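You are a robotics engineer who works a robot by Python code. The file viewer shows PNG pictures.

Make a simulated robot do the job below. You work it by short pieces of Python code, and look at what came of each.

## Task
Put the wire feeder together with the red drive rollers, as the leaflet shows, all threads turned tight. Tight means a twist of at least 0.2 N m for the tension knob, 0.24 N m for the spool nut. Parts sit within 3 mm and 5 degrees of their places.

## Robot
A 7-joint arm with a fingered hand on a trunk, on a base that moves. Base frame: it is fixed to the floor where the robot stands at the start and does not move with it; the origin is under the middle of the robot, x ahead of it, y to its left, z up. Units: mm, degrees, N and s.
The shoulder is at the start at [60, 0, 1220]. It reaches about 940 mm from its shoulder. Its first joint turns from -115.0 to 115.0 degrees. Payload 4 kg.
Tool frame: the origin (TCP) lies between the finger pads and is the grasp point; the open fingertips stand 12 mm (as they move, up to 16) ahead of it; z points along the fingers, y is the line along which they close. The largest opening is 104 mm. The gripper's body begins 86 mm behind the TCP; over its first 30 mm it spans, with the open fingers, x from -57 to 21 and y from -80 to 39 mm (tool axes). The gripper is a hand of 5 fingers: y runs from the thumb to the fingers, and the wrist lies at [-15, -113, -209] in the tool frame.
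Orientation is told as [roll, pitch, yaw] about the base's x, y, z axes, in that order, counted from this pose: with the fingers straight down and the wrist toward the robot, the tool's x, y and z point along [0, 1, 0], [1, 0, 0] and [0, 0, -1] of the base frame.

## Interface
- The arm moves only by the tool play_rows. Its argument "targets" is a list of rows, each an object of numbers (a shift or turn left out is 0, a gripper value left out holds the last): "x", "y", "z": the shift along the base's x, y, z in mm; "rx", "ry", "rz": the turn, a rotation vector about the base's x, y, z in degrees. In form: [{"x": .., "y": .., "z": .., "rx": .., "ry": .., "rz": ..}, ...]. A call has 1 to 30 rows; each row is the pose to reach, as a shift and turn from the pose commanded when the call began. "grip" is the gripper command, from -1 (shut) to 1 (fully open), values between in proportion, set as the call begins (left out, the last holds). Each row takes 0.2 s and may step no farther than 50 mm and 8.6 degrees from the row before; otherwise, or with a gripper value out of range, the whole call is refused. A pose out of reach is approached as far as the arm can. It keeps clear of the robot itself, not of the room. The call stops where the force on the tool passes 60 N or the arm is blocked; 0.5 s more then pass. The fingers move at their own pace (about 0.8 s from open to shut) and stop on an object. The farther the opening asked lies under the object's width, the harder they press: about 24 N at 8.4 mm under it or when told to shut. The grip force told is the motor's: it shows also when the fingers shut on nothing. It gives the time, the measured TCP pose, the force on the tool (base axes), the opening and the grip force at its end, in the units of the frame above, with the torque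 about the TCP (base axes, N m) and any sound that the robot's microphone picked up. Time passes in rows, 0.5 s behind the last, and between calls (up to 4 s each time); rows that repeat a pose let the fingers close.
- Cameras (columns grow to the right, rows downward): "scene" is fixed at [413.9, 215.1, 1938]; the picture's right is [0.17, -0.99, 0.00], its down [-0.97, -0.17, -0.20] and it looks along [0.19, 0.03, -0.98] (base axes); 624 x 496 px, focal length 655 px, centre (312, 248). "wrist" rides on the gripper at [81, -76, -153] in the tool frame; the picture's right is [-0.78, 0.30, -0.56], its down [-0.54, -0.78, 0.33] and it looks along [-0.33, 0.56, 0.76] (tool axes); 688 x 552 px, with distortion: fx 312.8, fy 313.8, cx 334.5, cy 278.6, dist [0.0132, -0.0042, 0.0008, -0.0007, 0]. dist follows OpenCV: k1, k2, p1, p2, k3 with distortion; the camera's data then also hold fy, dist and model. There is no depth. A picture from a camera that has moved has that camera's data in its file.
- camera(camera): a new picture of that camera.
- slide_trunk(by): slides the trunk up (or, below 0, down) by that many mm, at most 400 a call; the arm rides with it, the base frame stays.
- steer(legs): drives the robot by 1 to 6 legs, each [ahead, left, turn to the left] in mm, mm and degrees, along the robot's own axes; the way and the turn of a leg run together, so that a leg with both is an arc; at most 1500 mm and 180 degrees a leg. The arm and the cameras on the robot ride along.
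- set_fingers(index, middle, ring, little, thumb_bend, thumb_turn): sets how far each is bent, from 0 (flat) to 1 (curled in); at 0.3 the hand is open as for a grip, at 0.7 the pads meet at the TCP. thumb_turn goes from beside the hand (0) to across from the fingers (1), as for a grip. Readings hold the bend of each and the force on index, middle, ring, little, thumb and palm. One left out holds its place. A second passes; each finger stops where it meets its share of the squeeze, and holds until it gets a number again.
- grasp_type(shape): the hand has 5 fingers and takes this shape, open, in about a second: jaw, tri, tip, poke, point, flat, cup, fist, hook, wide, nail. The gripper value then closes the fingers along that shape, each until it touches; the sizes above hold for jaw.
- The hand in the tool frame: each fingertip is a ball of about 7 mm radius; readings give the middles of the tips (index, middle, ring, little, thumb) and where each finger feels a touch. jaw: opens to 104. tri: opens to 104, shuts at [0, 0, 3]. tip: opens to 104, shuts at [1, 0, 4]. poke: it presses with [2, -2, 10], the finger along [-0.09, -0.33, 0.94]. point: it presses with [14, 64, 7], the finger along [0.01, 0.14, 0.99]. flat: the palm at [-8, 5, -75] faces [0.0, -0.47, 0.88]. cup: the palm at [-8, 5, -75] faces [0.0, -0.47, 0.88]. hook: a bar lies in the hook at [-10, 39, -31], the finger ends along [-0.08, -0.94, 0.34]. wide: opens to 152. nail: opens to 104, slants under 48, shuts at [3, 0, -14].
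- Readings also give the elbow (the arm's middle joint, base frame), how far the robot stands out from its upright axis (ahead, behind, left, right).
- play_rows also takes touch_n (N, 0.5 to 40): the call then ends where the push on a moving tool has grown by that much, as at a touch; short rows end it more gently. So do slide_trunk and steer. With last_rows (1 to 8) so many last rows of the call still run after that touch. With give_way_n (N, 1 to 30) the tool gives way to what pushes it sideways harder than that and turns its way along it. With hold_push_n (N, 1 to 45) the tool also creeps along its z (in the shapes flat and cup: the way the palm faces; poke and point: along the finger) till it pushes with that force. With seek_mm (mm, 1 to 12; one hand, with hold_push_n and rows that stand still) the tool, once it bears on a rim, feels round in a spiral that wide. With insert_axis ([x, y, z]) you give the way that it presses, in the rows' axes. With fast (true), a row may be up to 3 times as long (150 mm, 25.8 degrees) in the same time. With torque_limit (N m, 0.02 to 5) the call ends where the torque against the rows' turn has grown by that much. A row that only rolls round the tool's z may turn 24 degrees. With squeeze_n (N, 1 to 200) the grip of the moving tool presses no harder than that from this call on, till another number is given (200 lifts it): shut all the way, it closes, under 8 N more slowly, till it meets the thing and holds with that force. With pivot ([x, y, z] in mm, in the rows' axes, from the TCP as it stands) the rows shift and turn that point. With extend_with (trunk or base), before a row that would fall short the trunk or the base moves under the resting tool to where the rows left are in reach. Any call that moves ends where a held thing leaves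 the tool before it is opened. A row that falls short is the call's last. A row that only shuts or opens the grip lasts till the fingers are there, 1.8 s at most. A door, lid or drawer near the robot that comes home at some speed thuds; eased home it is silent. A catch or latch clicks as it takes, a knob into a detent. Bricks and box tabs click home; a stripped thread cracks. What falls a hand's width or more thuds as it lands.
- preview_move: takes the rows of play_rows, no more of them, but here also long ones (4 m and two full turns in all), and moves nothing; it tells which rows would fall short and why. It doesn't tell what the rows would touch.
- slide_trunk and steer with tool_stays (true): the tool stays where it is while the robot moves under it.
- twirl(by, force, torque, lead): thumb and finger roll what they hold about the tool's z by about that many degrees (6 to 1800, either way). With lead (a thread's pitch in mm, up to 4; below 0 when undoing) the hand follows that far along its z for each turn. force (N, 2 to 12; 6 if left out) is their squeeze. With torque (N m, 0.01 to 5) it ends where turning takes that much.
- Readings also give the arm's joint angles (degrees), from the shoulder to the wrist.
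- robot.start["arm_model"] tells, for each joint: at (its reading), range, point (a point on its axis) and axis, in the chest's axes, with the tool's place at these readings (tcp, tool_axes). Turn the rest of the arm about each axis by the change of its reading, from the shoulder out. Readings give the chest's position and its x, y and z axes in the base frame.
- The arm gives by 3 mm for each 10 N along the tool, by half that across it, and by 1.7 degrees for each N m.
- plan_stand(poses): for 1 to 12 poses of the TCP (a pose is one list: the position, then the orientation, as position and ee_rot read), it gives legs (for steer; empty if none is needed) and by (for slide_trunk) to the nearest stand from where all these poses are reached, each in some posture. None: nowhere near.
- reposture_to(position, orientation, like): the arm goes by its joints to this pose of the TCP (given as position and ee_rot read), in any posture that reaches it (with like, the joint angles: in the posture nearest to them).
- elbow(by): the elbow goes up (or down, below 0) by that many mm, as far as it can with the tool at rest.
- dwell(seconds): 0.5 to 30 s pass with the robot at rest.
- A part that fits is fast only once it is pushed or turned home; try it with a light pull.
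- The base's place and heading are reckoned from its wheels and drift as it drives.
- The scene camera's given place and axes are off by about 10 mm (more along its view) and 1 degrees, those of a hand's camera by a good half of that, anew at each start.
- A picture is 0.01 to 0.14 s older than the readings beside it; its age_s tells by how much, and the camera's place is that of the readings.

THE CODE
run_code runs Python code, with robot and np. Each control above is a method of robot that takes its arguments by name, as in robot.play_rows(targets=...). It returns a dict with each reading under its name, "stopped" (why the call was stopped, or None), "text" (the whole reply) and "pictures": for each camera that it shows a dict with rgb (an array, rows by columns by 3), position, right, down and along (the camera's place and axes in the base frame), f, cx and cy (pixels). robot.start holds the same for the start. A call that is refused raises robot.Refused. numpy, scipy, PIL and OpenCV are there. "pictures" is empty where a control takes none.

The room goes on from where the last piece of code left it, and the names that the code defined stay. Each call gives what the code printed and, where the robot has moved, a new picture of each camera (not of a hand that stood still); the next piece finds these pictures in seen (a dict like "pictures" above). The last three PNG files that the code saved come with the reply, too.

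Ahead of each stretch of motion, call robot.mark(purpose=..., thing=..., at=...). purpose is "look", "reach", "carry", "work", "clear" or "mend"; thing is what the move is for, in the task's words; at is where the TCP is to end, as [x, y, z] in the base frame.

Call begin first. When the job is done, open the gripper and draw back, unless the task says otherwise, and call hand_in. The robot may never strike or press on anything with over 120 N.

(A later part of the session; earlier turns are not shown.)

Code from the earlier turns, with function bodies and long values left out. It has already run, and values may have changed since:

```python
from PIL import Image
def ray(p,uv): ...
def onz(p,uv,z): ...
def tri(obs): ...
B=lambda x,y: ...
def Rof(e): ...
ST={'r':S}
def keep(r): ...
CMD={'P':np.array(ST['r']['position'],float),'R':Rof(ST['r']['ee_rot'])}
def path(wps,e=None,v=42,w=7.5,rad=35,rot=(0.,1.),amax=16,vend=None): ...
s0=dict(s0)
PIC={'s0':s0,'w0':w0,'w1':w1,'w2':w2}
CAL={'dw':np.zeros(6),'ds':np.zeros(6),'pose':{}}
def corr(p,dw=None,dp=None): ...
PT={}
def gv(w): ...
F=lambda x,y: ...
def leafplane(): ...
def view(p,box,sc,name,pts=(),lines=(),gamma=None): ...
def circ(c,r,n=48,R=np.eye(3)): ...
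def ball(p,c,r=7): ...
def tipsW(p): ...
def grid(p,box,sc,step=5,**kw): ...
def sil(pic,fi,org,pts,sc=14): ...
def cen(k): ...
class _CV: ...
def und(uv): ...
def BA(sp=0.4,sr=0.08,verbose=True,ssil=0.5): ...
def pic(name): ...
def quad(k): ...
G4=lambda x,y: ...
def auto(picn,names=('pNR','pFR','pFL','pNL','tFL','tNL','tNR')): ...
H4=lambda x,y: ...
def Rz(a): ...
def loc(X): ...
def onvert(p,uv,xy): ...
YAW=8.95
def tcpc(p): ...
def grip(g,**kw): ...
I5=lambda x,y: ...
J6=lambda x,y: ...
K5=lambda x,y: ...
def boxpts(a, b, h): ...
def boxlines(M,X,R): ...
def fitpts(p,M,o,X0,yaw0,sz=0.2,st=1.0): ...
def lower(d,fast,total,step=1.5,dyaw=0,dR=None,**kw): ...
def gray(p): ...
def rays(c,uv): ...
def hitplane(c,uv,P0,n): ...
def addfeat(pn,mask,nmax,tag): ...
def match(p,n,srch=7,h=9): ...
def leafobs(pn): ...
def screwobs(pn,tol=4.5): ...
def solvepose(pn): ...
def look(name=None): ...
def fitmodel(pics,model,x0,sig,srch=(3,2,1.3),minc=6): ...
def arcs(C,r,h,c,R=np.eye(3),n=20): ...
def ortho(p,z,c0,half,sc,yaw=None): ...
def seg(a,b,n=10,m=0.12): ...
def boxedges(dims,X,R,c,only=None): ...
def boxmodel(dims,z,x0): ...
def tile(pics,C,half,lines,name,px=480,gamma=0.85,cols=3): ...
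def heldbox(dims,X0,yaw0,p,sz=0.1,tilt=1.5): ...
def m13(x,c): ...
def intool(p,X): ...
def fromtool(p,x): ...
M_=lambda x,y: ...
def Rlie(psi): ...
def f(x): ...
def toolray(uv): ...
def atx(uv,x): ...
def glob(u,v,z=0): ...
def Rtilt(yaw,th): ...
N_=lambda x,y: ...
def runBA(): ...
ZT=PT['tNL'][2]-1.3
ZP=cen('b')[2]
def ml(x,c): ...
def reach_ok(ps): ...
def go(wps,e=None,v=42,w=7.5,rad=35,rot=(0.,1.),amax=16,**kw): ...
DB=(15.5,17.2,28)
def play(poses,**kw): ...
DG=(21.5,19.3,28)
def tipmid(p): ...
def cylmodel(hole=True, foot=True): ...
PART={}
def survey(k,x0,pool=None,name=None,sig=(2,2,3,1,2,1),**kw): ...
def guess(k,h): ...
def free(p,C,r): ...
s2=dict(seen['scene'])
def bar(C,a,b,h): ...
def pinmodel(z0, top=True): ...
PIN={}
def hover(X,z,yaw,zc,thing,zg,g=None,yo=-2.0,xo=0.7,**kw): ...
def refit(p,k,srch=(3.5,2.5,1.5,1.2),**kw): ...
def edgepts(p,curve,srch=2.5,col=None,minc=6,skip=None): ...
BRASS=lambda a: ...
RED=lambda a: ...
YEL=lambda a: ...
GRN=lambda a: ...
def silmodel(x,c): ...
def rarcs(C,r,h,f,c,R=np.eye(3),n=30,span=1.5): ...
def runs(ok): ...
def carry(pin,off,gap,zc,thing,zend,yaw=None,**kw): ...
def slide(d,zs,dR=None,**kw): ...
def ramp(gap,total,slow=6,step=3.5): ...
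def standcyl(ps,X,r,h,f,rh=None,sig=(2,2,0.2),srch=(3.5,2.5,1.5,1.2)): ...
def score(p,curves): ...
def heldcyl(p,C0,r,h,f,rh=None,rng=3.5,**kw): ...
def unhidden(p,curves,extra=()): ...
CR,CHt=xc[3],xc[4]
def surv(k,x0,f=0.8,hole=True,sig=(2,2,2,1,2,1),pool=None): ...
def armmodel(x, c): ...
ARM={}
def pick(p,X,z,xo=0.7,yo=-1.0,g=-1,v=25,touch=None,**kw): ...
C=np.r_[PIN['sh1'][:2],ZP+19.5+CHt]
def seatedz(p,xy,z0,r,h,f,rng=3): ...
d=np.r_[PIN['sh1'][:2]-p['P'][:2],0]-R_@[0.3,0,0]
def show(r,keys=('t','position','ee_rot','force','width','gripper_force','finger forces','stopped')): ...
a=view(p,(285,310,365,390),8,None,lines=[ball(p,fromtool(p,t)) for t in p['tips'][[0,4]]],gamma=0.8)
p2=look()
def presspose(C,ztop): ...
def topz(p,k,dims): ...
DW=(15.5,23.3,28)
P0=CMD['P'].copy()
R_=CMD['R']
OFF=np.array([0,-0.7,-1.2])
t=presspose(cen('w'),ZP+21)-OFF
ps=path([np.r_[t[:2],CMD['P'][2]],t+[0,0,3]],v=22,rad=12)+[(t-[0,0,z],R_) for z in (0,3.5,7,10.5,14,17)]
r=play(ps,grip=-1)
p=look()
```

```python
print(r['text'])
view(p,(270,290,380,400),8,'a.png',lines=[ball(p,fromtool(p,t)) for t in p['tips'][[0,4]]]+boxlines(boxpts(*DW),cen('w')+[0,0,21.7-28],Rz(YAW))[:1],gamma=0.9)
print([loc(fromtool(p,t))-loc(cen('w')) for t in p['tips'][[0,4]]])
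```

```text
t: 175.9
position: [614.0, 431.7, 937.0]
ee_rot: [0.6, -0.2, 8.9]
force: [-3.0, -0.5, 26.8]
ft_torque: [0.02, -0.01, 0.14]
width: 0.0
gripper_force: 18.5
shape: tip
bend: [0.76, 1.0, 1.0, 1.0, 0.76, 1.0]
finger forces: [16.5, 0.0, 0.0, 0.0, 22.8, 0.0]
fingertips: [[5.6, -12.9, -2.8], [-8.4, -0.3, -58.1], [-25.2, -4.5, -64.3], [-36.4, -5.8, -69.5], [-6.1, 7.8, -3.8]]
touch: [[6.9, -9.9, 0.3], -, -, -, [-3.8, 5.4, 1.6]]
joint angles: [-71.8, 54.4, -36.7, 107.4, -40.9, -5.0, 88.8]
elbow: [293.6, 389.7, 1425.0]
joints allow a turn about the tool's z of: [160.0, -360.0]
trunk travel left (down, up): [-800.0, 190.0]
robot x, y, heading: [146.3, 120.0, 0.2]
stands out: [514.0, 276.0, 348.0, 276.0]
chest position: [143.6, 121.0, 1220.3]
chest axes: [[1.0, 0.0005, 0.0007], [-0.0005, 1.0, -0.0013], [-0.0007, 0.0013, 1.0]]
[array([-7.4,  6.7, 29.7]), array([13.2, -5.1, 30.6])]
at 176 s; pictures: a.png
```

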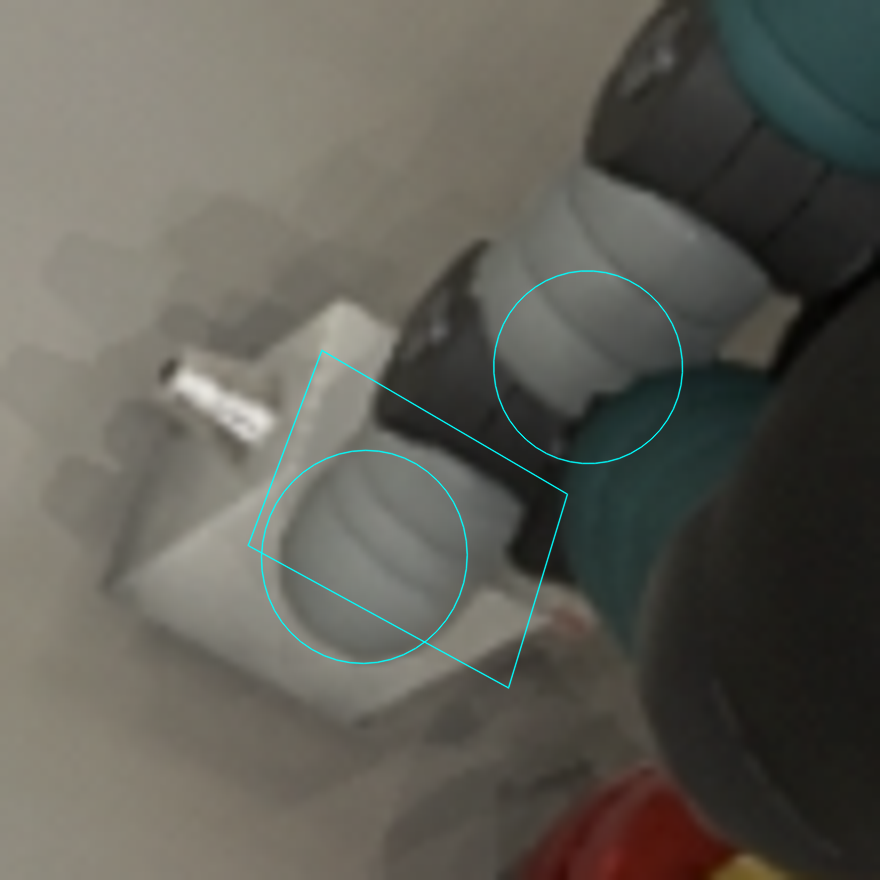

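```python
P0=CMD['P'].copy(); R_=CMD['R']
t=cen('w')+[0,0,21.7+10+9]-R_@[2,-2,0]-OFF
r=play([(P0+[0,0,8],R_),(P0+[0,0,16],R_),(np.r_[0.5*(P0+t)[:2],P0[2]+21],R_),(t,R_)]); show(r)
r=keep(robot.grasp_type(shape='poke')); show(r); print(r['fingertips'])
p=look(); print('top',topz([p],'w',DW))
view(p,(260,290,380,410),7,'a.png',lines=[ball(p,fromtool(p,t)) for t in p['tips'][[0]]]+boxlines(boxpts(*DW),cen('w')+[0,0,21.7-28],Rz(YAW))[:1]+[quad('w')],gamma=0.9)
```

```text
{'t': 177.2, 'position': [611.4, 427.3, 949.2], 'ee_rot': [0.3, 0.0, 8.9], 'force': [-0.4, -0.1, -0.6], 'width': 0.0, 'gripper_force': 24.0, 'finger forces': [0.1, 0.1, 0.0, 0.0, 0.0, 0.0], 'stopped': None}
{'t': 178.9, 'position': [611.4, 427.1, 949.6], 'ee_rot': [0.3, 0.0, 8.9], 'force': [-0.9, 0.3, 0.1], 'width': 0.0, 'gripper_force': 0.1, 'finger forces': [0.0, 0.0, 0.1, 0.0, 0.0, 0.0], 'stopped': None}
[[1.7, 2.2, 3.9], [-8.6, -4.2, -41.1], [-24.8, -7.2, -51.5], [-38.4, -9.0, -57.1], [11.2, -1.5, -40.4]]
w70 leaf 28 ['pNR', 'pFL'] rms 0.05 TCP [611.8 426.6 949.7] -cmd [ 0.9 -1.  -1.5] ee [0.3 0.  8.9]
top 19.706289125692706
at 179 s; pictures: scene, wrist, a.png
```

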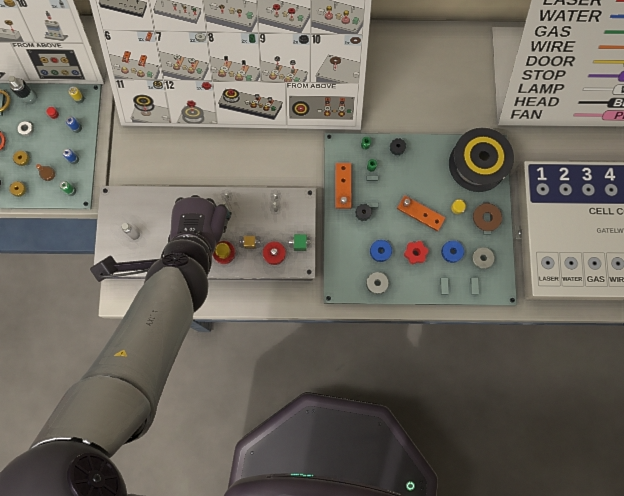

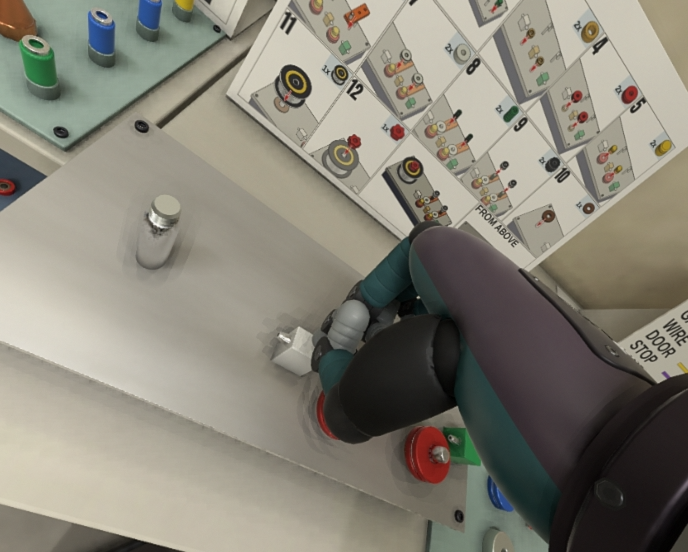

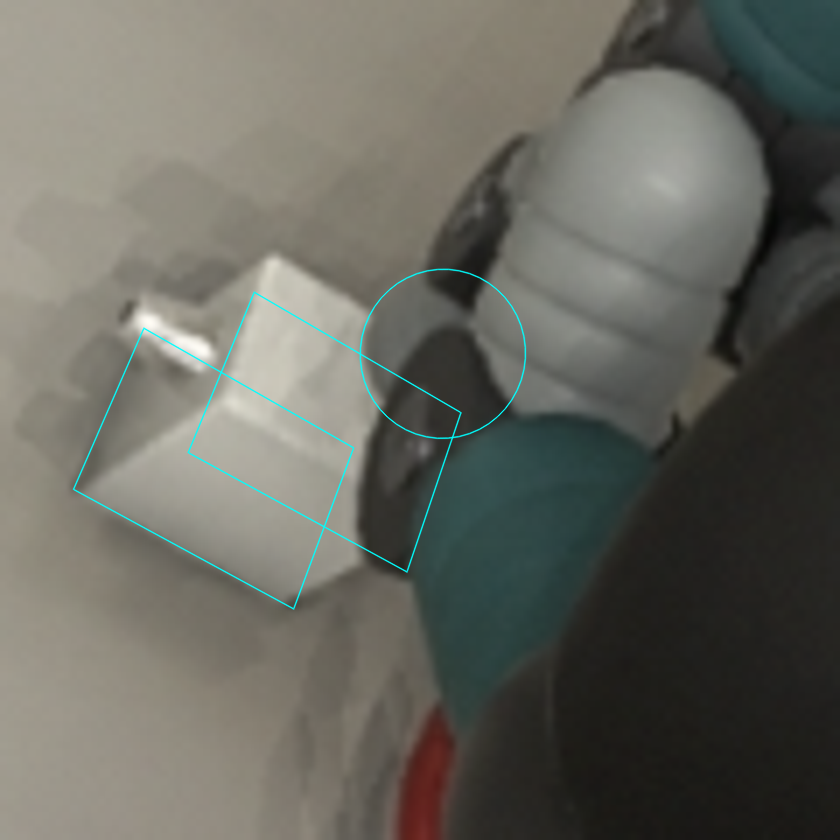

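```python
Q_=lambda x,y:(260+x/7-.5,290+y/7-.5)
X7,R7=fitpts(p,boxpts(*DW),dict(FL=Q_(274,253),NL=Q_(226,400)),cen('w')-[0,0,5],YAW,sz=0.7,st=20) if False else (None,None)
for n,uv in(('FL',Q_(274,253)),('NL',Q_(226,400))):
    o,dv=ray(corr(p),uv); ev=Rz(YAW)[:,1]; s=((cen('w')-o)@ev+11.6)/(dv@ev); print(n,loc(o+s*dv)-loc(cen('w')))
robot.mark(purpose='mend',thing='white inlet guide',at=(cen('w')+[-2,-2,32]).tolist())
b=loc(fromtool(p,p['tips'][0]))-loc(cen('w')); print('ball',b)
P0=CMD['P'].copy(); W=lambda u,z:(P0+Rz(YAW)@[u-b[0],-b[1],z-b[2]],R_)
r=play([W(3.5,33),W(3,30.5),W(3,28.5),W(2.5,27),W(1,26),W(-0.5,25.3),W(-2,25)]); show(r); print(r['fingertips'][0],r['touch'])
p=look()
view(p,(260,290,380,410),7,'a.png',lines=[ball(p,fromtool(p,t)) for t in p['tips'][[0]]]+boxlines(boxpts(*DW),cen('w')+[0,0,21.7-28],Rz(YAW))[:1]+[quad('w')],gamma=0.9)
```

```text
FL [11.5 11.6 22.6]
NL [-3.5 11.6 25.3]
ball [ 5.  -0.7 36.5]
{'t': 180.9, 'position': [605.8, 426.7, 943.4], 'ee_rot': [0.5, -0.1, 8.9], 'force': [0.1, -1.0, 8.4], 'width': 0.0, 'gripper_force': 0.0, 'finger forces': [8.2, 0.1, 0.0, 0.1, 0.0, 0.1], 'stopped': None}
[1.6, 0.3, 3.4] [[5.8, 3.3, 10.8], None, None, None, None]
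w71 leaf 28 ['pNR', 'pFL'] rms 0.04 TCP [605.9 426.7 942.3] -cmd [ 2.  -0.4  2.5] ee [ 0.5 -0.2  8.8]
at 181 s; pictures: scene, wrist, a.png
```

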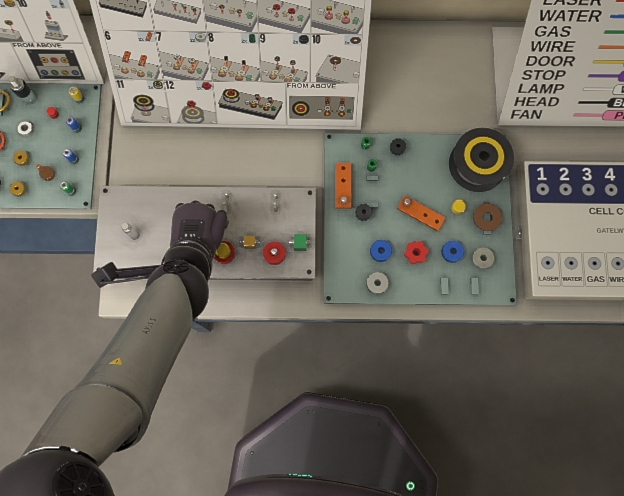

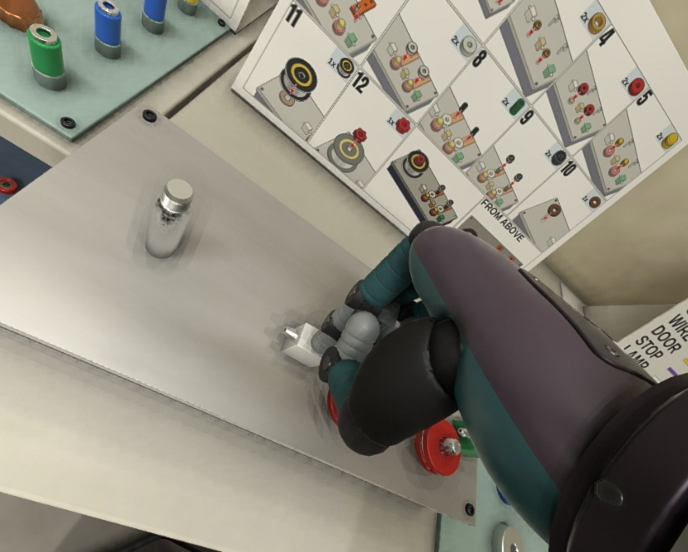

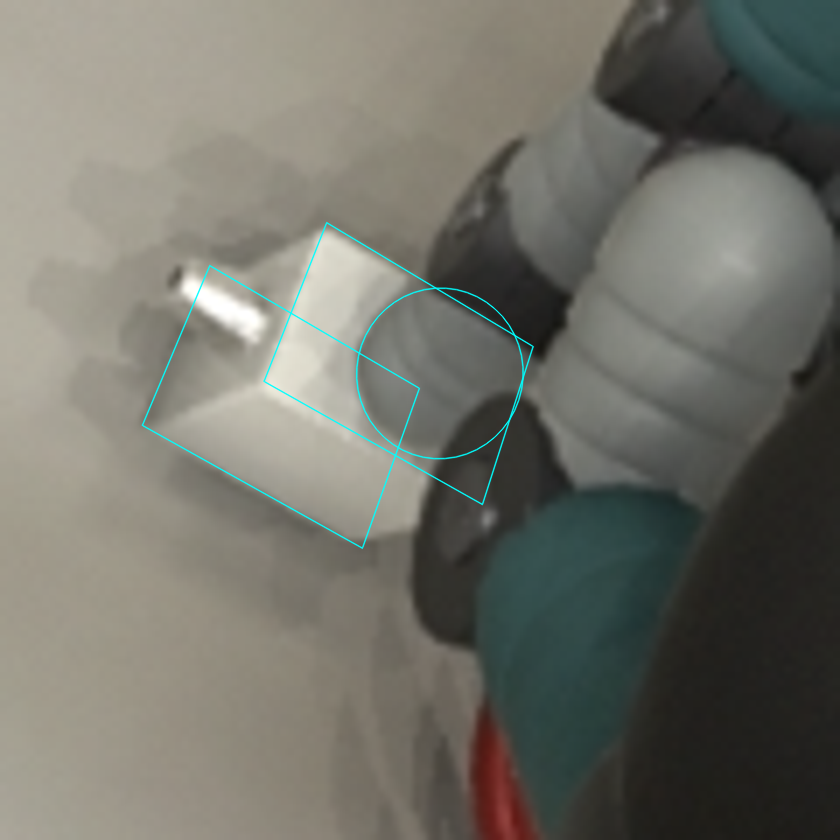

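```python
robot.mark(purpose='work',thing='white inlet guide',at=[606,427,941])
P0=CMD['P'].copy()
r=play([(P0-[0,0,z],R_) for z in (3,6,9,12,14.5)]); show(r); print(r['fingertips'][0],r['touch'])
p=look()
view(p,(260,290,380,410),7,'a.png',lines=[ball(p,fromtool(p,t)) for t in p['tips'][[0]]]+boxlines(boxpts(*DW),cen('w')+[0,0,21.7-28],Rz(YAW))[:1]+[quad('w')],gamma=0.9)
```

```text
{'t': 182.5, 'position': [609.3, 426.9, 941.4], 'ee_rot': [1.1, -0.9, 8.5], 'force': [4.0, -2.8, 39.5], 'width': 0.0, 'gripper_force': 0.1, 'finger forces': [38.6, 0.1, 0.0, 0.1, 0.0, 0.0], 'stopped': None}
[2.9, -3.7, 1.9] [[6.8, 0.5, 8.8], None, None, None, None]
w72 leaf 28 ['pNR', 'pFL'] rms 0.05 TCP [609.5 426.6 940.9] -cmd [ 5.6 -0.5 15.6] ee [ 1.1 -0.9  8.4]
at 183 s; pictures: scene, wrist, a.png
```

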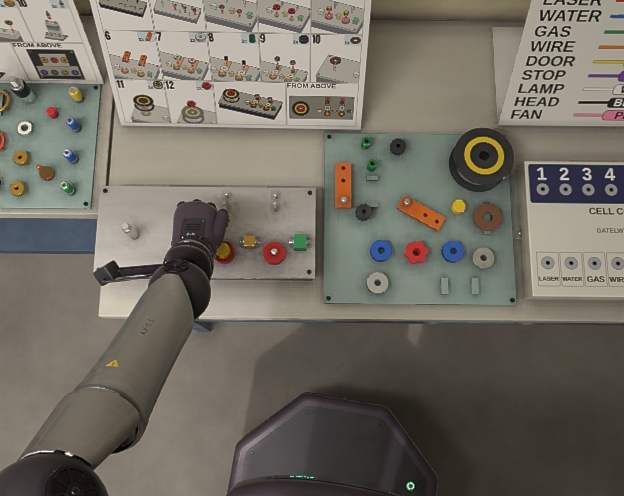

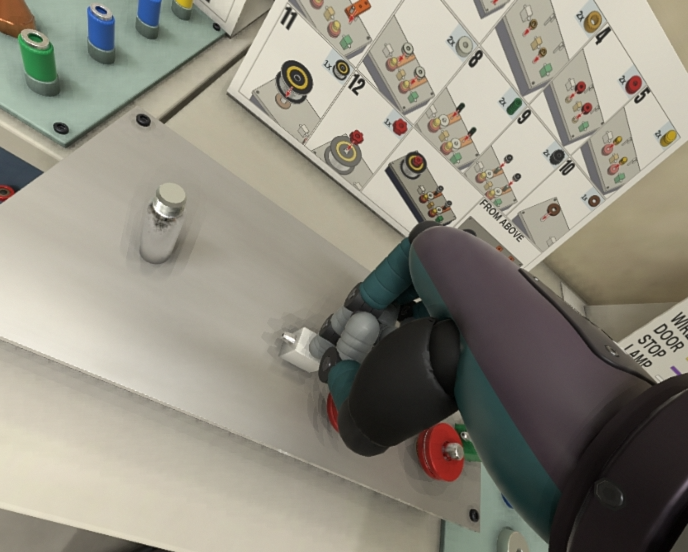

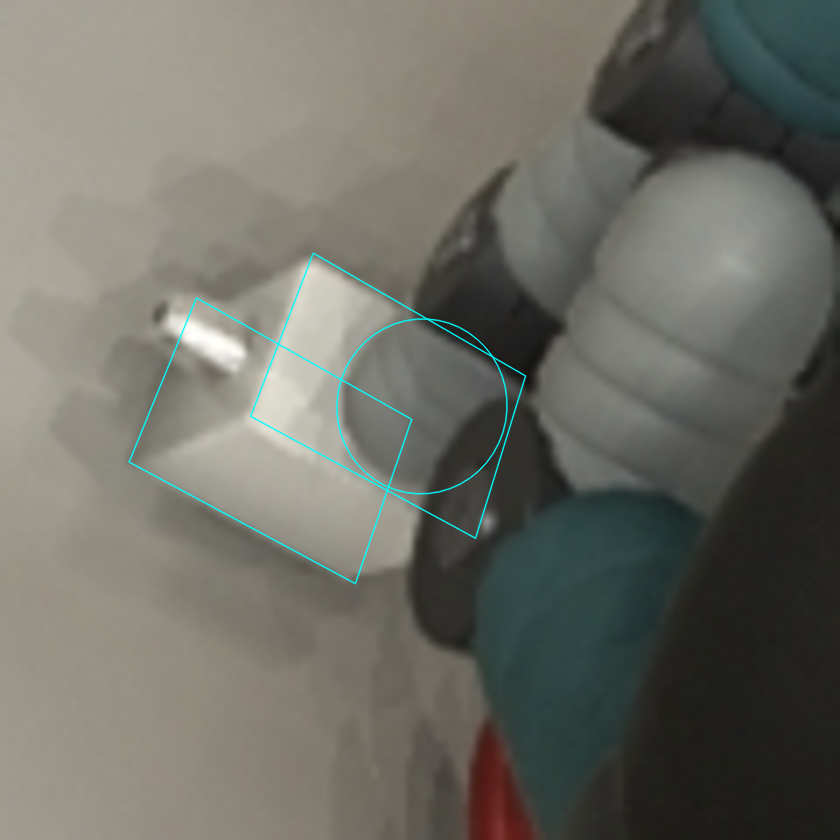

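```python
robot.mark(purpose='clear',thing='white inlet guide',at=[605,427,985])
P0=CMD['P'].copy()
r=play([(P0+[0,0,z],R_) for z in (7,15,25,42,55,60)]); show(r)
p=look(); print('white top',topz([p],'w',DW))
# spool
def spoolm(x,c): return [arcs(x[:3],x[3],0,c,n=30)[0],arcs(x[:3],x[3],0,c,n=30)[2],circ(x[:3],x[4],40),circ(x[:3],x[5],40),circ(x[:3],x[6],20),arcs(x[:3],x[7],x[2]-ZT,c,n=20)[1]]
X=tri([(corr(s2),B(1015,212)),(corr(PIC['w13']),(402,503)),(corr(PIC['w30']),(491,213))])[0]; print(X)
ps=[s2]+[PIC[k] for k in('w13','w14','w30','w47','w48','w24')]
SP,q=fitmodel(ps,spoolm,np.r_[X,46,31,22,8,46],[2,2,2,2,2,2,1,2],srch=(4,2.5,1.5,1.2)); print(SP,SP[2]-ZT,q)
tile([s2,PIC['w13'],PIC['w48']],SP[:3]-[0,0,20],70,lambda c:spoolm(SP,c),'a.png',px=500)
def handcaps(g):
    I=[((0,g,4),7),((2,g+7,-11),8.5),((5,.55*g+24,-35),9.5),((11,29,-79),11)]
    T=[((0,-g,3),7.5),((0,-g-6.5,-12.5),9),((0,-.6*g-23.5,-46),14),((2,-23,-86),20)]
    M=[((-9,30,-75),11),((-10,35,-27.5),9.5),((-9,7,-28),8.5),((-9,-4,-47),7)]
    Rg=[((-28,26,-77),11),((-27,28,-33),9.5),((-26,3,-36),8.5),((-25,-7,-55),7)]
    Lt=[((-46,20,-83),11),((-43,19,-45),8.5),((-39,0,-45),8),((-36,-8,-61),7)]
    out=[]
    for nm,F_ in zip(('index','thumb','middle','ring','little'),(I,T,M,Rg,Lt)):
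        for (a,ra),(b,rb) in zip(F_,F_[1:]):
            for s in np.linspace(0,1,6): out.append((nm,np.array(a)+(np.array(b)-np.array(a))*s,ra+(rb-ra)*s))
    return out
def dcyl(P,C,r,zt): return np.hypot(np.maximum(np.hypot(P[:,0]-C[0],P[:,1]-C[1])-r,0),np.maximum(P[:,2]-zt,0))
def dbox(P,C,yaw,a,b,zt):
    q=(P-[C[0],C[1],0])@Rz(yaw); return np.sqrt(np.maximum(abs(q[:,0])-a/2,0)**2+np.maximum(abs(q[:,1])-b/2,0)**2+np.maximum(P[:,2]-zt,0)**2)
def armbox(x): return lambda P:np.minimum(dbox(P,x[:3]+Rz(x[3])@[-30.2,0,0],x[3],78.5,26,x[2]),dcyl(P,x[:3]+Rz(x[3])@[-59,0,0],5,x[2]+14))
PART['star']=np.r_[guess('star',20),20,20,6];PART['blue1']=np.r_[onz(corr(s0),B(396,781),ZT+11),18];PART['blue2']=np.r_[onz(corr(s0),B(830,786),ZT+11),18]
OB={k:(lambda P,x=PART[k]:dcyl(P,x,x[3],x[2])) for k in('cap2','knob1','knob2','spr1','spr2','grey1','grey2','disc','star','blue1','blue2')}
OB['spool']=lambda P:dcyl(P,SP,SP[3],SP[2]); OB['arm1']=armbox(ARM['arm1']); OB['arm2']=armbox(ARM['arm2'])
OB['plate']=lambda P:dbox(P,glob(19.5,72.3),YAW,151,354,ZP)
for nm,uv in(('rail1',(345,349)),('rail2',(345,510))): OB[nm]=lambda P,C=onz(corr(s0),B(*uv),ZT+8):dbox(P,C,YAW,8,20,ZT+8)
def clear(P,R,g,skip=(),obs=None):
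    hc=handcaps(g); W_=np.array([h[1] for h in hc])@R.T+P; rr=np.array([h[2] for h in hc]); best=(99,'','')
    for k,f in (obs or OB).items():
        if k in skip: continue
        d=f(W_)-rr; i=d.argmin()
        if d[i]<best[0]: best=(round(float(d[i]),1),k,hc[i][0])
    return best
def scan(k,z,g,yaws=range(-90,135,10),X=None):
    X=PART[k] if X is None else X
    print(k,[(y,)+clear(np.r_[X[:2],z],Rof([0,0,y]),g,(k,)) for y in yaws])
scan('cap2',ZT+13,23.5)
```

```text
{'t': 184.2, 'position': [604.6, 425.0, 984.4], 'ee_rot': [0.3, 0.0, 8.9], 'force': [0.1, -0.4, 0.0], 'width': 0.0, 'gripper_force': 0.0, 'finger forces': [0.0, 0.0, 0.1, 0.1, 0.0, 0.0], 'stopped': None}
w73 leaf 25 ['pNR', 'pFL'] rms 0.06 TCP [604.8 425.5 983.8] -cmd [ 1.  -1.6 -1.4] ee [0.3 0.  8.8]
white top 22.359365251301938
[833.   -9.9 907.5]
[831.2  -8.7 910.4  49.5  33.   23.7   8.1  49.6] 44.05550516829089 (1064, 0.25)
cap2 [(-90, -3.7, 'disc', 'index'), (-80, -1.4, 'disc', 'index'), (-70, 1.8, 'disc', 'index'), (-60, 1.8, 'arm2', 'thumb'), (-50, -1.8, 'spool', 'index'), (-40, -5.0, 'spool', 'index'), (-30, -7.0, 'spool', 'index'), (-20, -7.2, 'spool', 'index'), (-10, -7.2, 'spool', 'middle'), (0, -8.0, 'spool', 'middle'), (10, -7.0, 'spool', 'middle'), (20, -7.6, 'spool', 'ring'), (30, -7.6, 'spool', 'ring'), (40, -7.4, 'spool', 'ring'), (50, -4.9, 'spool', 'ring'), (60, -2.6, 'disc', 'thumb'), (70, -4.2, 'disc', 'thumb'), (80, -4.6, 'disc', 'thumb'), (90, -3.8, 'disc', 'thumb'), (100, -1.8, 'disc', 'thumb'), (110, 1.2, 'disc', 'thumb'), (120, 1.9, 'arm2', 'index'), (130, -0.2, 'arm2', 'index')]
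at 184 s; pictures: scene, wrist, a.png
```

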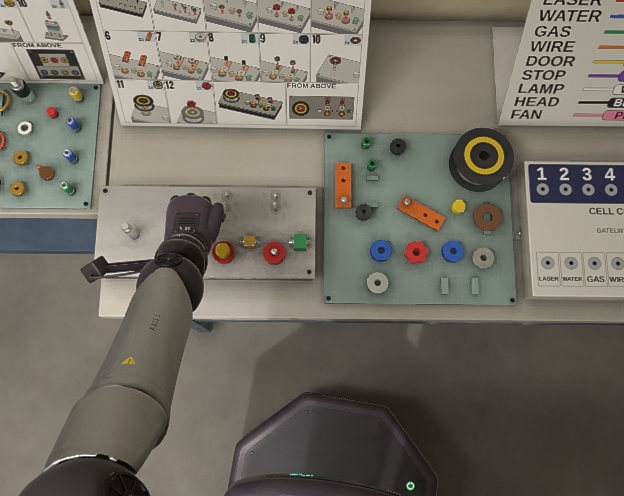

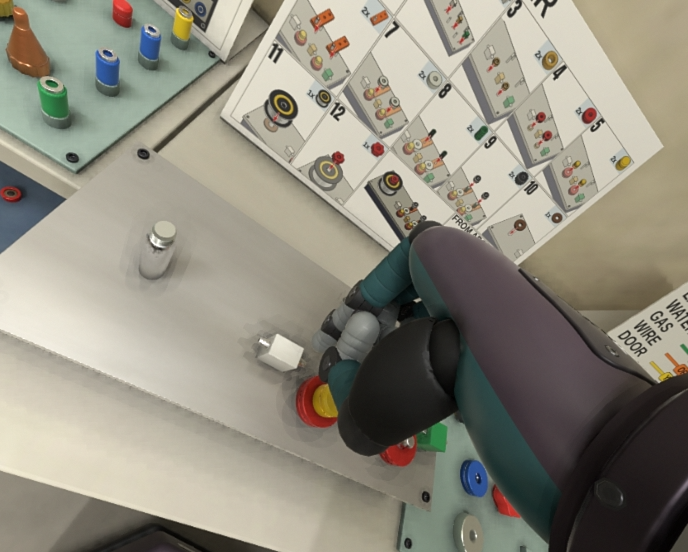

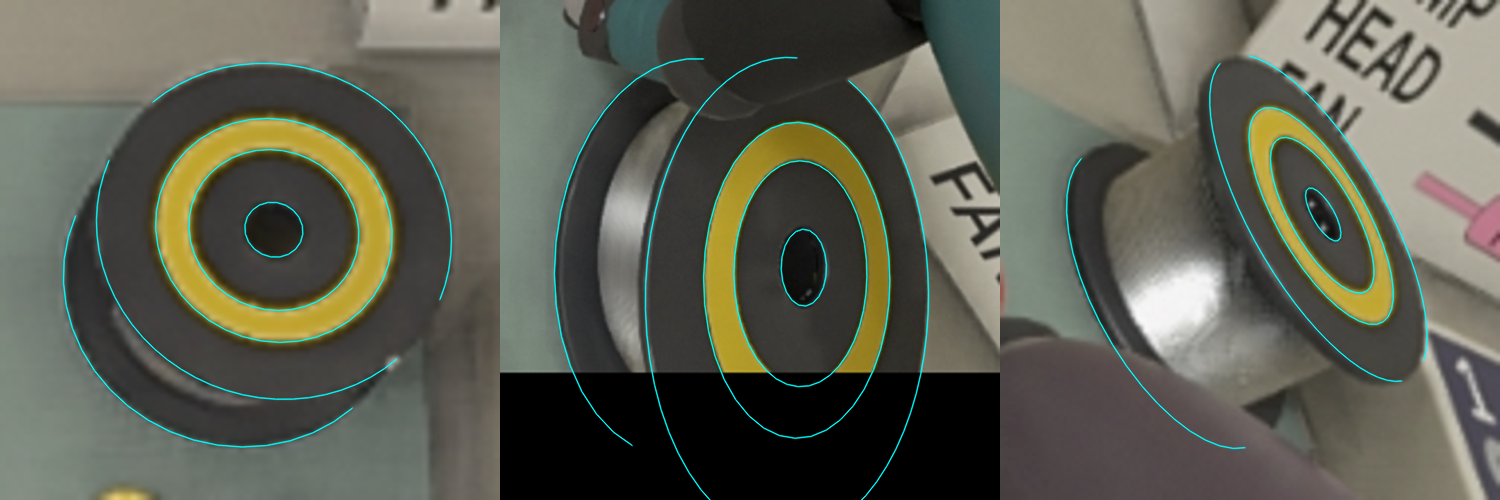

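```python
scan('cap2',ZT+13,22,range(-74,-52,2))
OFF=np.array([0.5,-0.8,-1.3])
X=PART['cap2'][:3].copy(); X[2]=PART['cap1'][2]
robot.mark(purpose='reach',thing='yellow cap 2',at=[X[0],X[1],ZT+13])
r=keep(robot.grasp_type(shape='tip'))
R=Rof([0,0,-64]); t=np.r_[X[:2],ZT+42]-R@[0.8,0,0]-OFF
r=go([[t[0],t[1],975],t],[0,0,-64],rad=45,rot=(0.05,0.85),grip=gv(30),squeeze_n=10); show(r); print(r['joint angles'],r['fingertips'])
p=look()
x,L_=standcyl([p],X,CR,CHt,1.2); print(intool(p,x))
view(p,(180,200,460,480),3.5,'a.png',lines=L_(corr(p)),gamma=0.8)
```

```text
cap2 [(-74, 1.4, 'disc', 'index'), (-72, 2.0, 'disc', 'index'), (-70, 2.7, 'disc', 'index'), (-68, 3.4, 'disc', 'index'), (-66, 4.1, 'disc', 'index'), (-64, 3.9, 'arm2', 'thumb'), (-62, 3.4, 'arm2', 'thumb'), (-60, 2.9, 'arm2', 'thumb'), (-58, 2.1, 'spool', 'index'), (-56, 1.2, 'spool', 'index'), (-54, 0.3, 'spool', 'index')]
{'t': 189.1, 'position': [746.9, 16.9, 909.0], 'ee_rot': [0.0, 0.2, -63.9], 'force': [-0.8, 0.3, 0.1], 'width': 27.3, 'gripper_force': 0.2, 'finger forces': [0.0, 0.0, 0.0, 0.0, 0.0, 0.0], 'stopped': None}
[-20.3, 61.0, -29.9, 91.9, -26.6, 19.7, 95.9] [[-0.5, 22.2, 4.4], [-9.7, -3.8, -47.4], [-25.0, -7.3, -55.3], [-35.7, -7.3, -61.5], [0.7, -22.6, 3.1]]
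w74 leaf 0 [] rms 0.00 TCP [746.8  16.4 909. ] -cmd [ 0.5 -0.4 -0.6] ee [  0.1   0.3 -63.9]
standing [748.4  14.6 881.2] (60, 0.14) moved [ 0.9 -1.8  0.1]
[ 0.5  2.5 27.8]
at 189 s; pictures: scene, wrist, a.png
```

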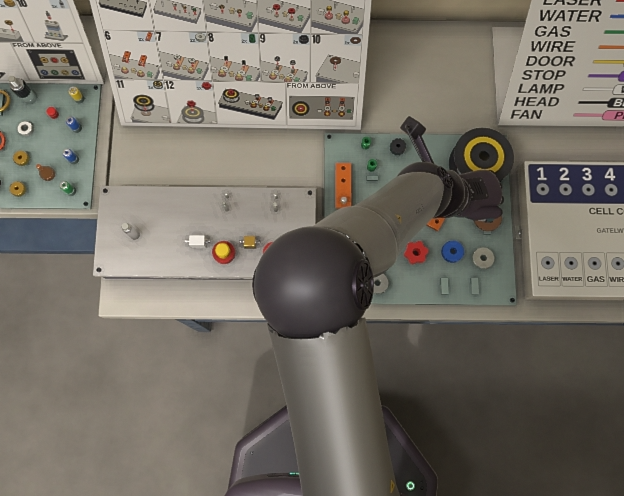

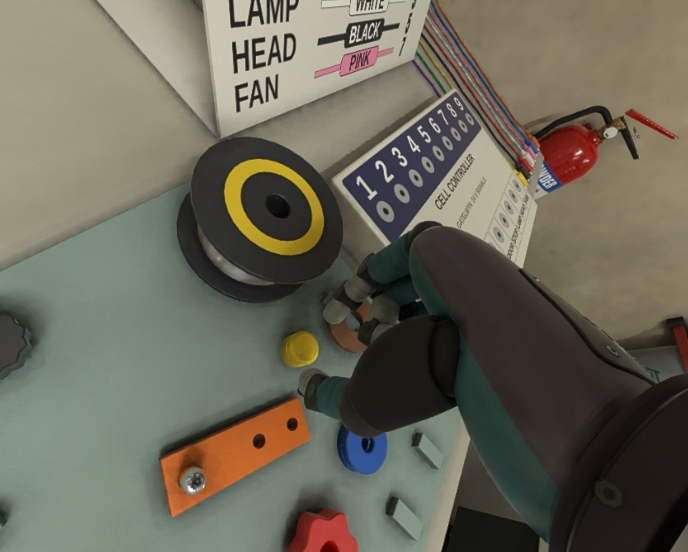

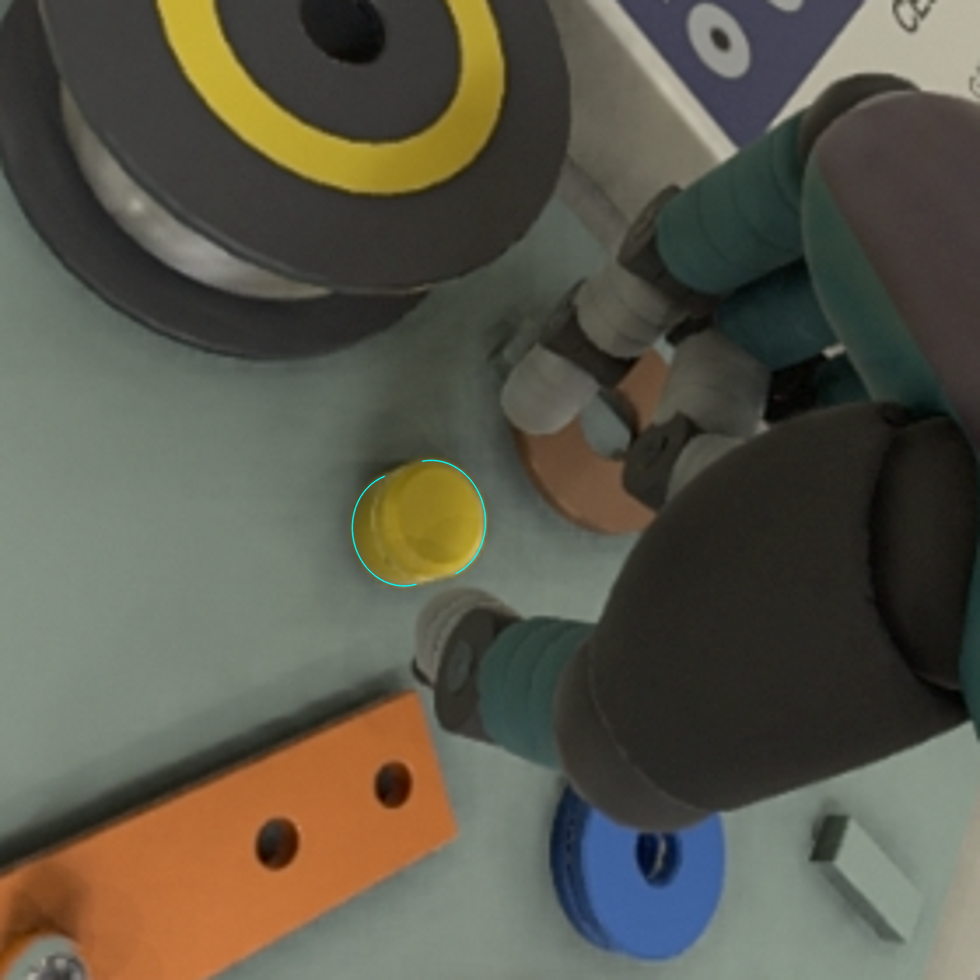

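```python
ARM['arm2'][6]=69.4
def relocate(p,models):
    """shift of the picture's place from parts whose places are known"""
    d,q=fitmodel([p],lambda x,c:[cv+x for m in models for cv in m(c)],[0,0,0],[.8,.8,.8],srch=(3,2,1.3))
    CAL['pose'][p['name']]=CAL['pose'].get(p['name'],np.zeros(6))-np.r_[d,0,0,0]; p['P'],p['R']=tcpc(p); print('relocated by',-d,q,'TCP',p['P'])
mspool=lambda c:spoolm(SP,c)
relocate(p,[mspool,lambda c:armmodel(ARM['arm2'],c)])
x,L_=standcyl([p],X,CR,CHt,1.2); print(intool(p,x))
pg=pick(p,x,ZT+13.2,xo=0.6,yo=0,touch=3,squeeze_n=10)
relocate(pg,[mspool,lambda c:armmodel(ARM['arm2'],c)])
xh,L_=heldcyl(pg,x,CR,CHt,1.2,sz=0.2); b=tile([pg],xh[:3],22,L_,None,px=600,gamma=0.8)
off=intool(pg,xh)
assert ST['r']['finger forces'][0]>3 and ST['r']['width']>12 and np.abs(off[:2]).max()<4
OFF=np.array([0.5,-0.8,-1.5])
t=PIN['sh2'][:3]+[0,0,CHt/2+4]-Rof([0,0,YAW])@off-OFF
robot.mark(purpose='carry',thing='yellow cap 2',at=[t[0],t[1],ZP+34])
r=go([np.r_[CMD['P'][:2],975],[t[0],t[1],975],t],[0,0,YAW],rad=30,rot=(0.15,0.85),v=36,amax=13); show(r)
p=look()
xh2,L_=heldcyl(p,fromtool(p,off)+[0,0,CHt/2],CR,CHt,1.2,sz=0.2,tilt=2); print('to pin',PIN['sh2'][:3]-xh2[:3])
Image.fromarray(np.hstack([b,tile([p],xh2[:3],22,lambda c:L_(c)+pinmodel(ZP)(PIN['sh2'],c),None,px=600,gamma=0.8)])).save('a.png')
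```

```text
relocated by [ 0.2  1.5 -0.5] (257, 0.3) TCP [747.   17.9 908.5]
standing [748.6  16.3 881.1] (60, 0.11) moved [ 1.1 -0.1  0. ]
[ 0.8  2.3 27.3]
{'t': 190.8, 'position': [747.9, 15.3, 879.9], 'ee_rot': [0.1, 0.2, -63.8], 'force': [0.4, 0.3, -0.5], 'width': 27.3, 'gripper_force': 0.1, 'finger forces': [0.1, 0.0, 0.0, 0.0, 0.0, 0.0], 'stopped': None}
{'t': 191.9, 'position': [747.8, 15.3, 879.7], 'ee_rot': [0.0, 0.2, -63.8], 'force': [-0.7, -0.5, 0.1], 'width': 17.3, 'gripper_force': 10.2, 'finger forces': [9.3, 0.0, 0.0, 0.1, 9.2, 0.0], 'stopped': None} mean force: [-0.06, -0.14, 0.22]
[0.1, 13.6, 4.0] [0.0, -17.4, 2.9] [[-0.4, 9.7, 2.5], None, None, None, [0.2, -11.0, 2.0]]
w75 leaf 0 [] rms 0.00 TCP [748.   16.1 879.8] -cmd [ 0.6  1.1 -1. ] ee [  0.1   0.3 -63.9]
relocated by [ 0.4  0.5 -1.1] (256, 0.35) TCP [748.4  16.5 878.7]
held mid [747.5  15.9 873.6  -0.3  -1.5  10.9] (45, 0.08) in tool [-1.   0.2  5. ]
{'t': 196.0, 'position': [608.1, 305.2, 955.0], 'ee_rot': [0.4, 0.3, 8.8], 'force': [0.4, 0.4, -1.1], 'width': 15.3, 'gripper_force': 9.6, 'finger forces': [9.3, 0.0, 0.1, 0.1, 9.1, 0.0], 'stopped': None}
w76 leaf 20 ['tFL', 'tNL'] rms 0.10 TCP [608.5 305.  954.9] -cmd [ 0.4 -1.4 -2.2] ee [0.5 0.3 8.9]
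held mid [609.  304.3 949.9   1.4   0.1  10.9] (48, 0.15) in tool [-0.7  0.4  5. ]
to pin [ -0.    0.2 -10.9]
at 196 s; pictures: scene, wrist, a.png
```

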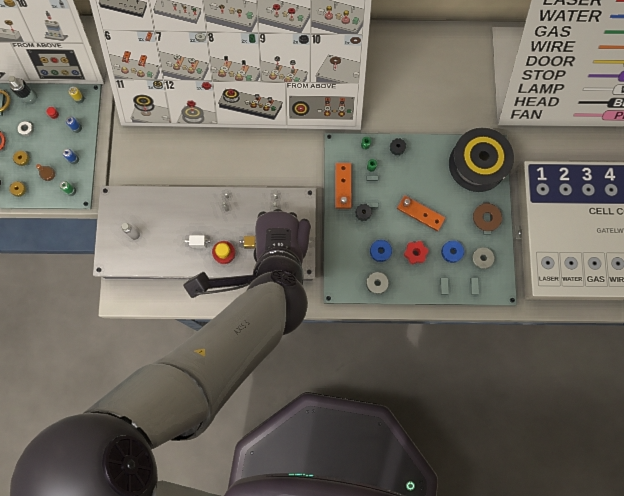

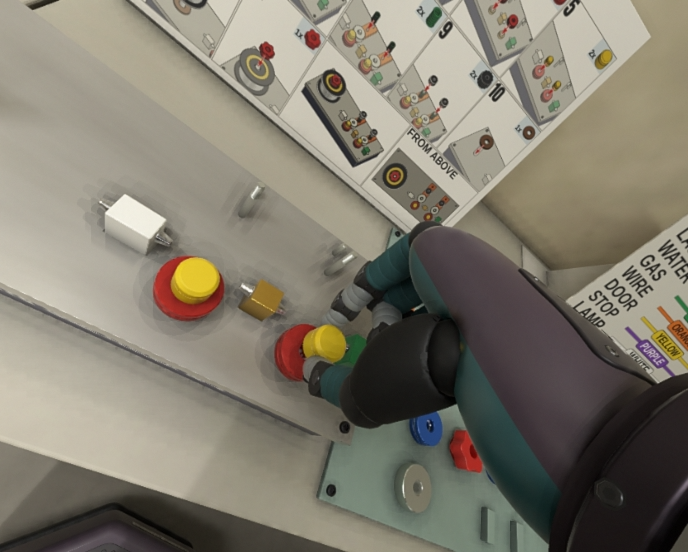

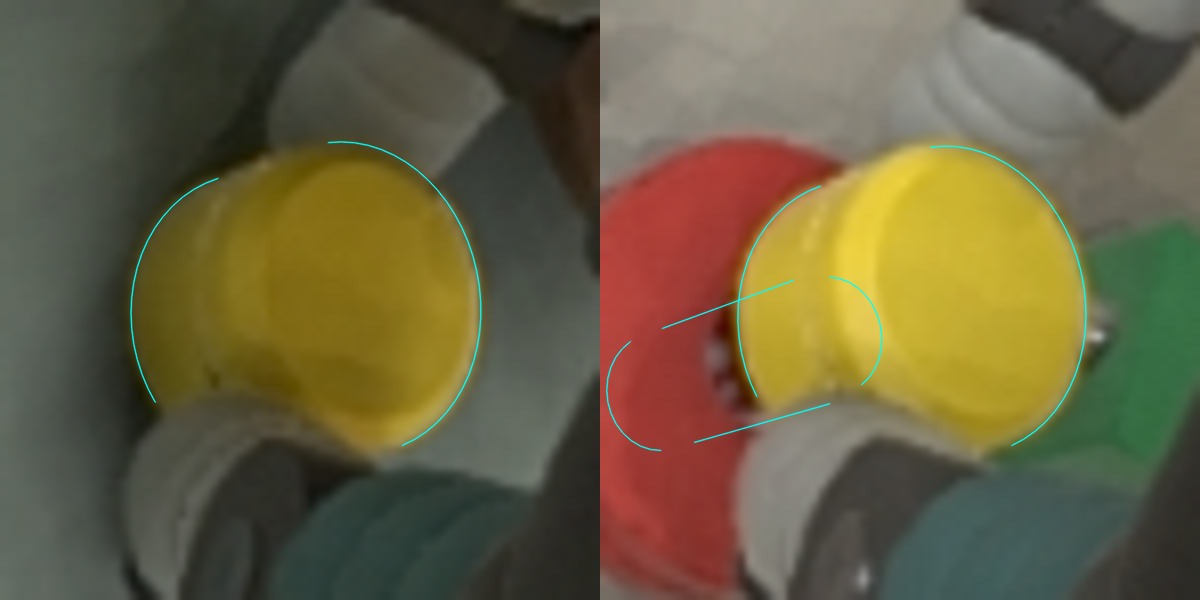

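```python
off=intool(p,xh2); d=PIN['sh2'][:3]-xh2[:3]+[-0.2,0.2,0]; tot=xh2[2]+CHt/2-(ZP+35.8)+1.0
zs=[1,2]+list(np.arange(3.3,tot+0.6,1.3))
r=slide(d,zs,touch_n=3); show(r)
p=look(); h=fromtool(p,off)[2]+CHt/2-ZP; print('top over plate',h)
assert h<38
P0=CMD['P'].copy(); R_=CMD['R']; o_=p['P']-P0
t=np.r_[PIN['sh2'][:2],ZP+36+11+8]-R_@[1.7,1.2,0]-o_*[1,1,0]+[0,0,1.5]
robot.mark(purpose='work',thing='yellow cap 2',at=[t[0],t[1],ZP+46])
r=play([(P0,R_),(P0+[0,0,1],R_),(P0+[0,0,7],R_),(np.r_[t[:2],t[2]-6],R_),(t,R_)],grip=gv(34)); show(r)
r=keep(robot.grasp_type(shape='poke'))
p=look(); print('cap top',seatedz(p,PIN['sh2'],ZP+36,CR,CHt,1.2))
b=fromtool(p,p['tips'][0]); d=np.r_[PIN['sh2'][:2]+[0.8,0]-b[:2],0]; gap=b[2]-7-(ZP+36); print(d,gap)
P0=CMD['P'].copy()
r=play([(P0+d-[0,0,z],R_) for z in [gap*0.55,gap]+[gap+z for z in(3.5,7,10.5,14,17,19.5)]]); show(r); print(r['fingertips'][0])
p=look(); print('cap top',seatedz(p,PIN['sh2'],ZP+35.5,CR,CHt,1.2))
tile([p],np.r_[PIN['sh2'][:2],ZP+30],24,lambda c:rarcs(np.r_[PIN['sh2'][:2],ZP+34.9],CR,CHt,1.2,c),'a.png',px=600,gamma=0.8)
```

```text
{'t': 198.6, 'position': [607.0, 306.9, 943.5], 'ee_rot': [0.4, 0.3, 8.9], 'force': [0.1, -1.2, 0.0], 'width': 15.2, 'gripper_force': 9.8, 'finger forces': [9.4, 0.1, 0.0, 0.1, 9.6, 0.1], 'stopped': None}
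w77 leaf 20 ['tNL'] rms 0.04 TCP [608.2 306.1 943.5] -cmd [ 0.4 -0.6  0. ] ee [0.5 0.4 8.9]
top over plate 36.61354873610526
{'t': 200.7, 'position': [608.6, 302.8, 964.7], 'ee_rot': [0.4, 0.3, 8.9], 'force': [-0.1, 0.7, -0.2], 'width': 34.9, 'gripper_force': 0.1, 'finger forces': [0.0, 0.0, 0.0, 0.0, 0.0, 0.1], 'stopped': None}
w78 leaf 21 ['tFL', 'tNL'] rms 0.07 TCP [608.  302.5 964.5] -cmd [ 0.4 -0.8 -1.3] ee [0.6 0.3 8.9]
cap top (np.float64(36.21927915717083), (48, 0.16))
[-4.3 -0.9  0. ] 7.847609528478415
{'t': 204.5, 'position': [607.8, 302.1, 954.6], 'ee_rot': [0.9, -0.8, 8.4], 'force': [3.7, -3.3, 40.5], 'width': 0.1, 'gripper_force': 0.1, 'finger forces': [40.3, 0.1, 0.0, 0.1, 0.0, 0.0], 'stopped': None} heard: snap
[2.6, -4.9, 1.4]
w79 leaf 20 ['tFL', 'tNL'] rms 0.10 TCP [607.4 301.9 954.7] -cmd [ 4.  -0.4 16.2] ee [ 0.9 -0.6  8.4]
cap top (np.float64(35.413364601153944), (46, 0.13))
at 205 s; pictures: scene, wrist, a.png
```

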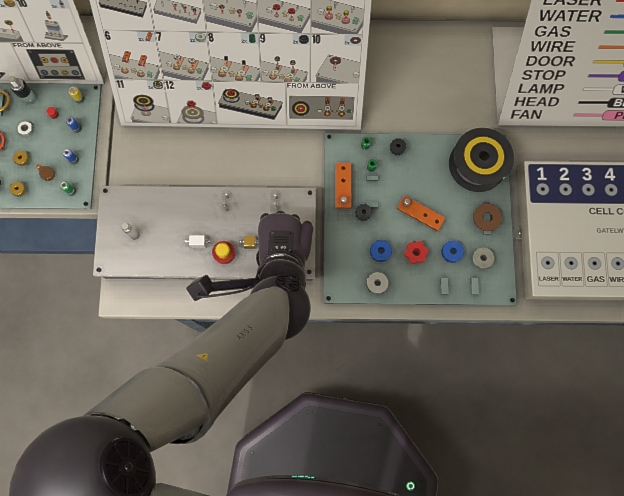

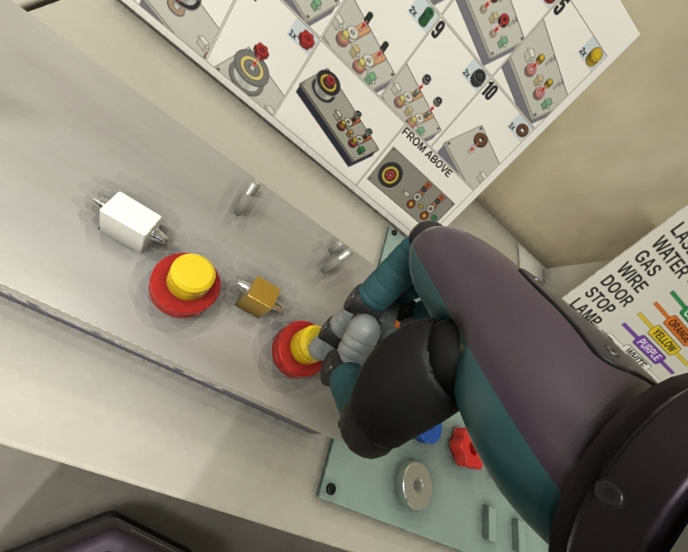

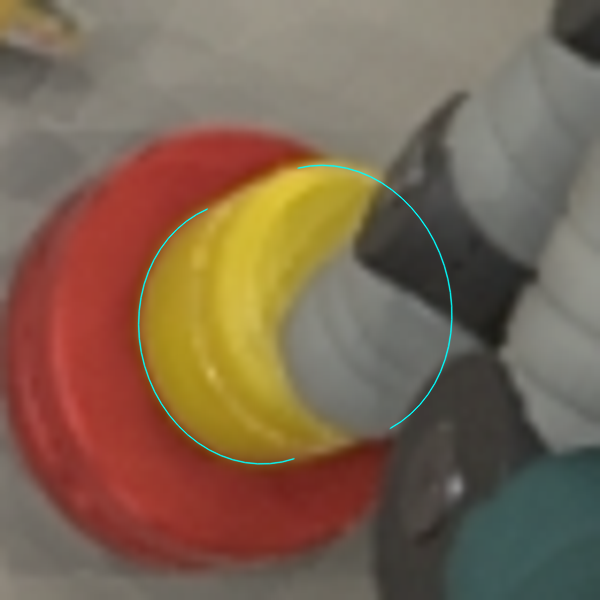

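```python
robot.mark(purpose='clear',thing='yellow cap 2',at=[606,302,980])
P0=CMD['P'].copy()
r=play([(P0+[0,0,z],R_) for z in (8,18,31,41,44)]); show(r)
robot.mark(purpose='reach',thing='orange pressure arm 1',at=[750,214,882])
r=keep(robot.grasp_type(shape='tri')); print(r['fingertips'])
p=look(); print('cap tops',seatedz(p,PIN['sh2'],ZP+35.5,CR,CHt,1.2),seatedz(p,PIN['sh1'],ZP+35.5,CR,CHt,1.2))
ims=[]
cand=[PIC[n] for n in('w2','w3','w4','w5','w16','w17','w18','w20','w21','w25','w28','w31','w35','w43','w46','w47','w48','w54','w57','w58','w36')]
for k in('st1','st2','pv1','pv2'):
    m=pinmodel(ZP,top=False); ps=[q_ for q_ in cand if free(q_,PT[k],4) and free(q_,np.r_[PT[k][:2],ZP],4)]
    x,q=fitmodel(ps,m,np.r_[PT[k],3.0],[1,1,0.01,0.3],srch=(2,1.5,1.2),minc=4); PIN[k]=x; print(k,x,loc(x[:3]),loc(PT[k]),q,len(ps))
    ps=sorted(ps,key=lambda p:np.linalg.norm(corr(p)['position']-x[:3]))
    ims.append(tile((ps*2)[:8:2],np.r_[x[:2],(x[2]+ZP)/2],22,lambda c:m(x,c)+[circ(x[:3],2)],None,px=330,cols=4))
Image.fromarray(np.vstack(ims)).save('a.png')
```

```text
{'t': 206.1, 'position': [604.6, 302.8, 981.4], 'ee_rot': [0.0, 0.3, 8.8], 'force': [0.6, -0.2, 0.1], 'width': 0.1, 'gripper_force': 0.2, 'finger forces': [0.0, 0.0, 0.0, 0.1, 0.0, 0.0], 'stopped': None}
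[[7.7, 56.1, 3.6], [-9.4, 53.8, 4.8], [-25.3, -6.7, -55.0], [-37.2, -8.6, -61.7], [-0.4, -54.6, 3.0]]
w80 leaf 23 ['tNL'] rms 0.06 TCP [603.6 302.1 981.7] -cmd [ 0.2 -0.3 -0.8] ee [-0.   0.3  8.7]
cap tops (np.float64(35.46239802238756), (60, 0.21)) (np.float64(35.65366134309738), (58, 0.21))
st1 [670.2 394.7 946.4   2.9] [55.8 39.8 37. ] [56.3 39.9 37. ] (443, 0.15) 13
st2 [682.4 315.9 948.2   2.9] [ 55.5 -40.   38.8] [ 54.7 -39.7  38.8] (376, 0.13) 11
pv1 [691.9 397.8 924.4   2.9] [77.6 39.5 15. ] [77.7 39.7 15. ] (542, 0.18) 17
pv2 [703.9 319.2 926.1   2.8] [ 77.4 -40.   16.7] [ 76.9 -39.4  16.7] (531, 0.13) 16
at 207 s; pictures: scene, wrist, a.png
```

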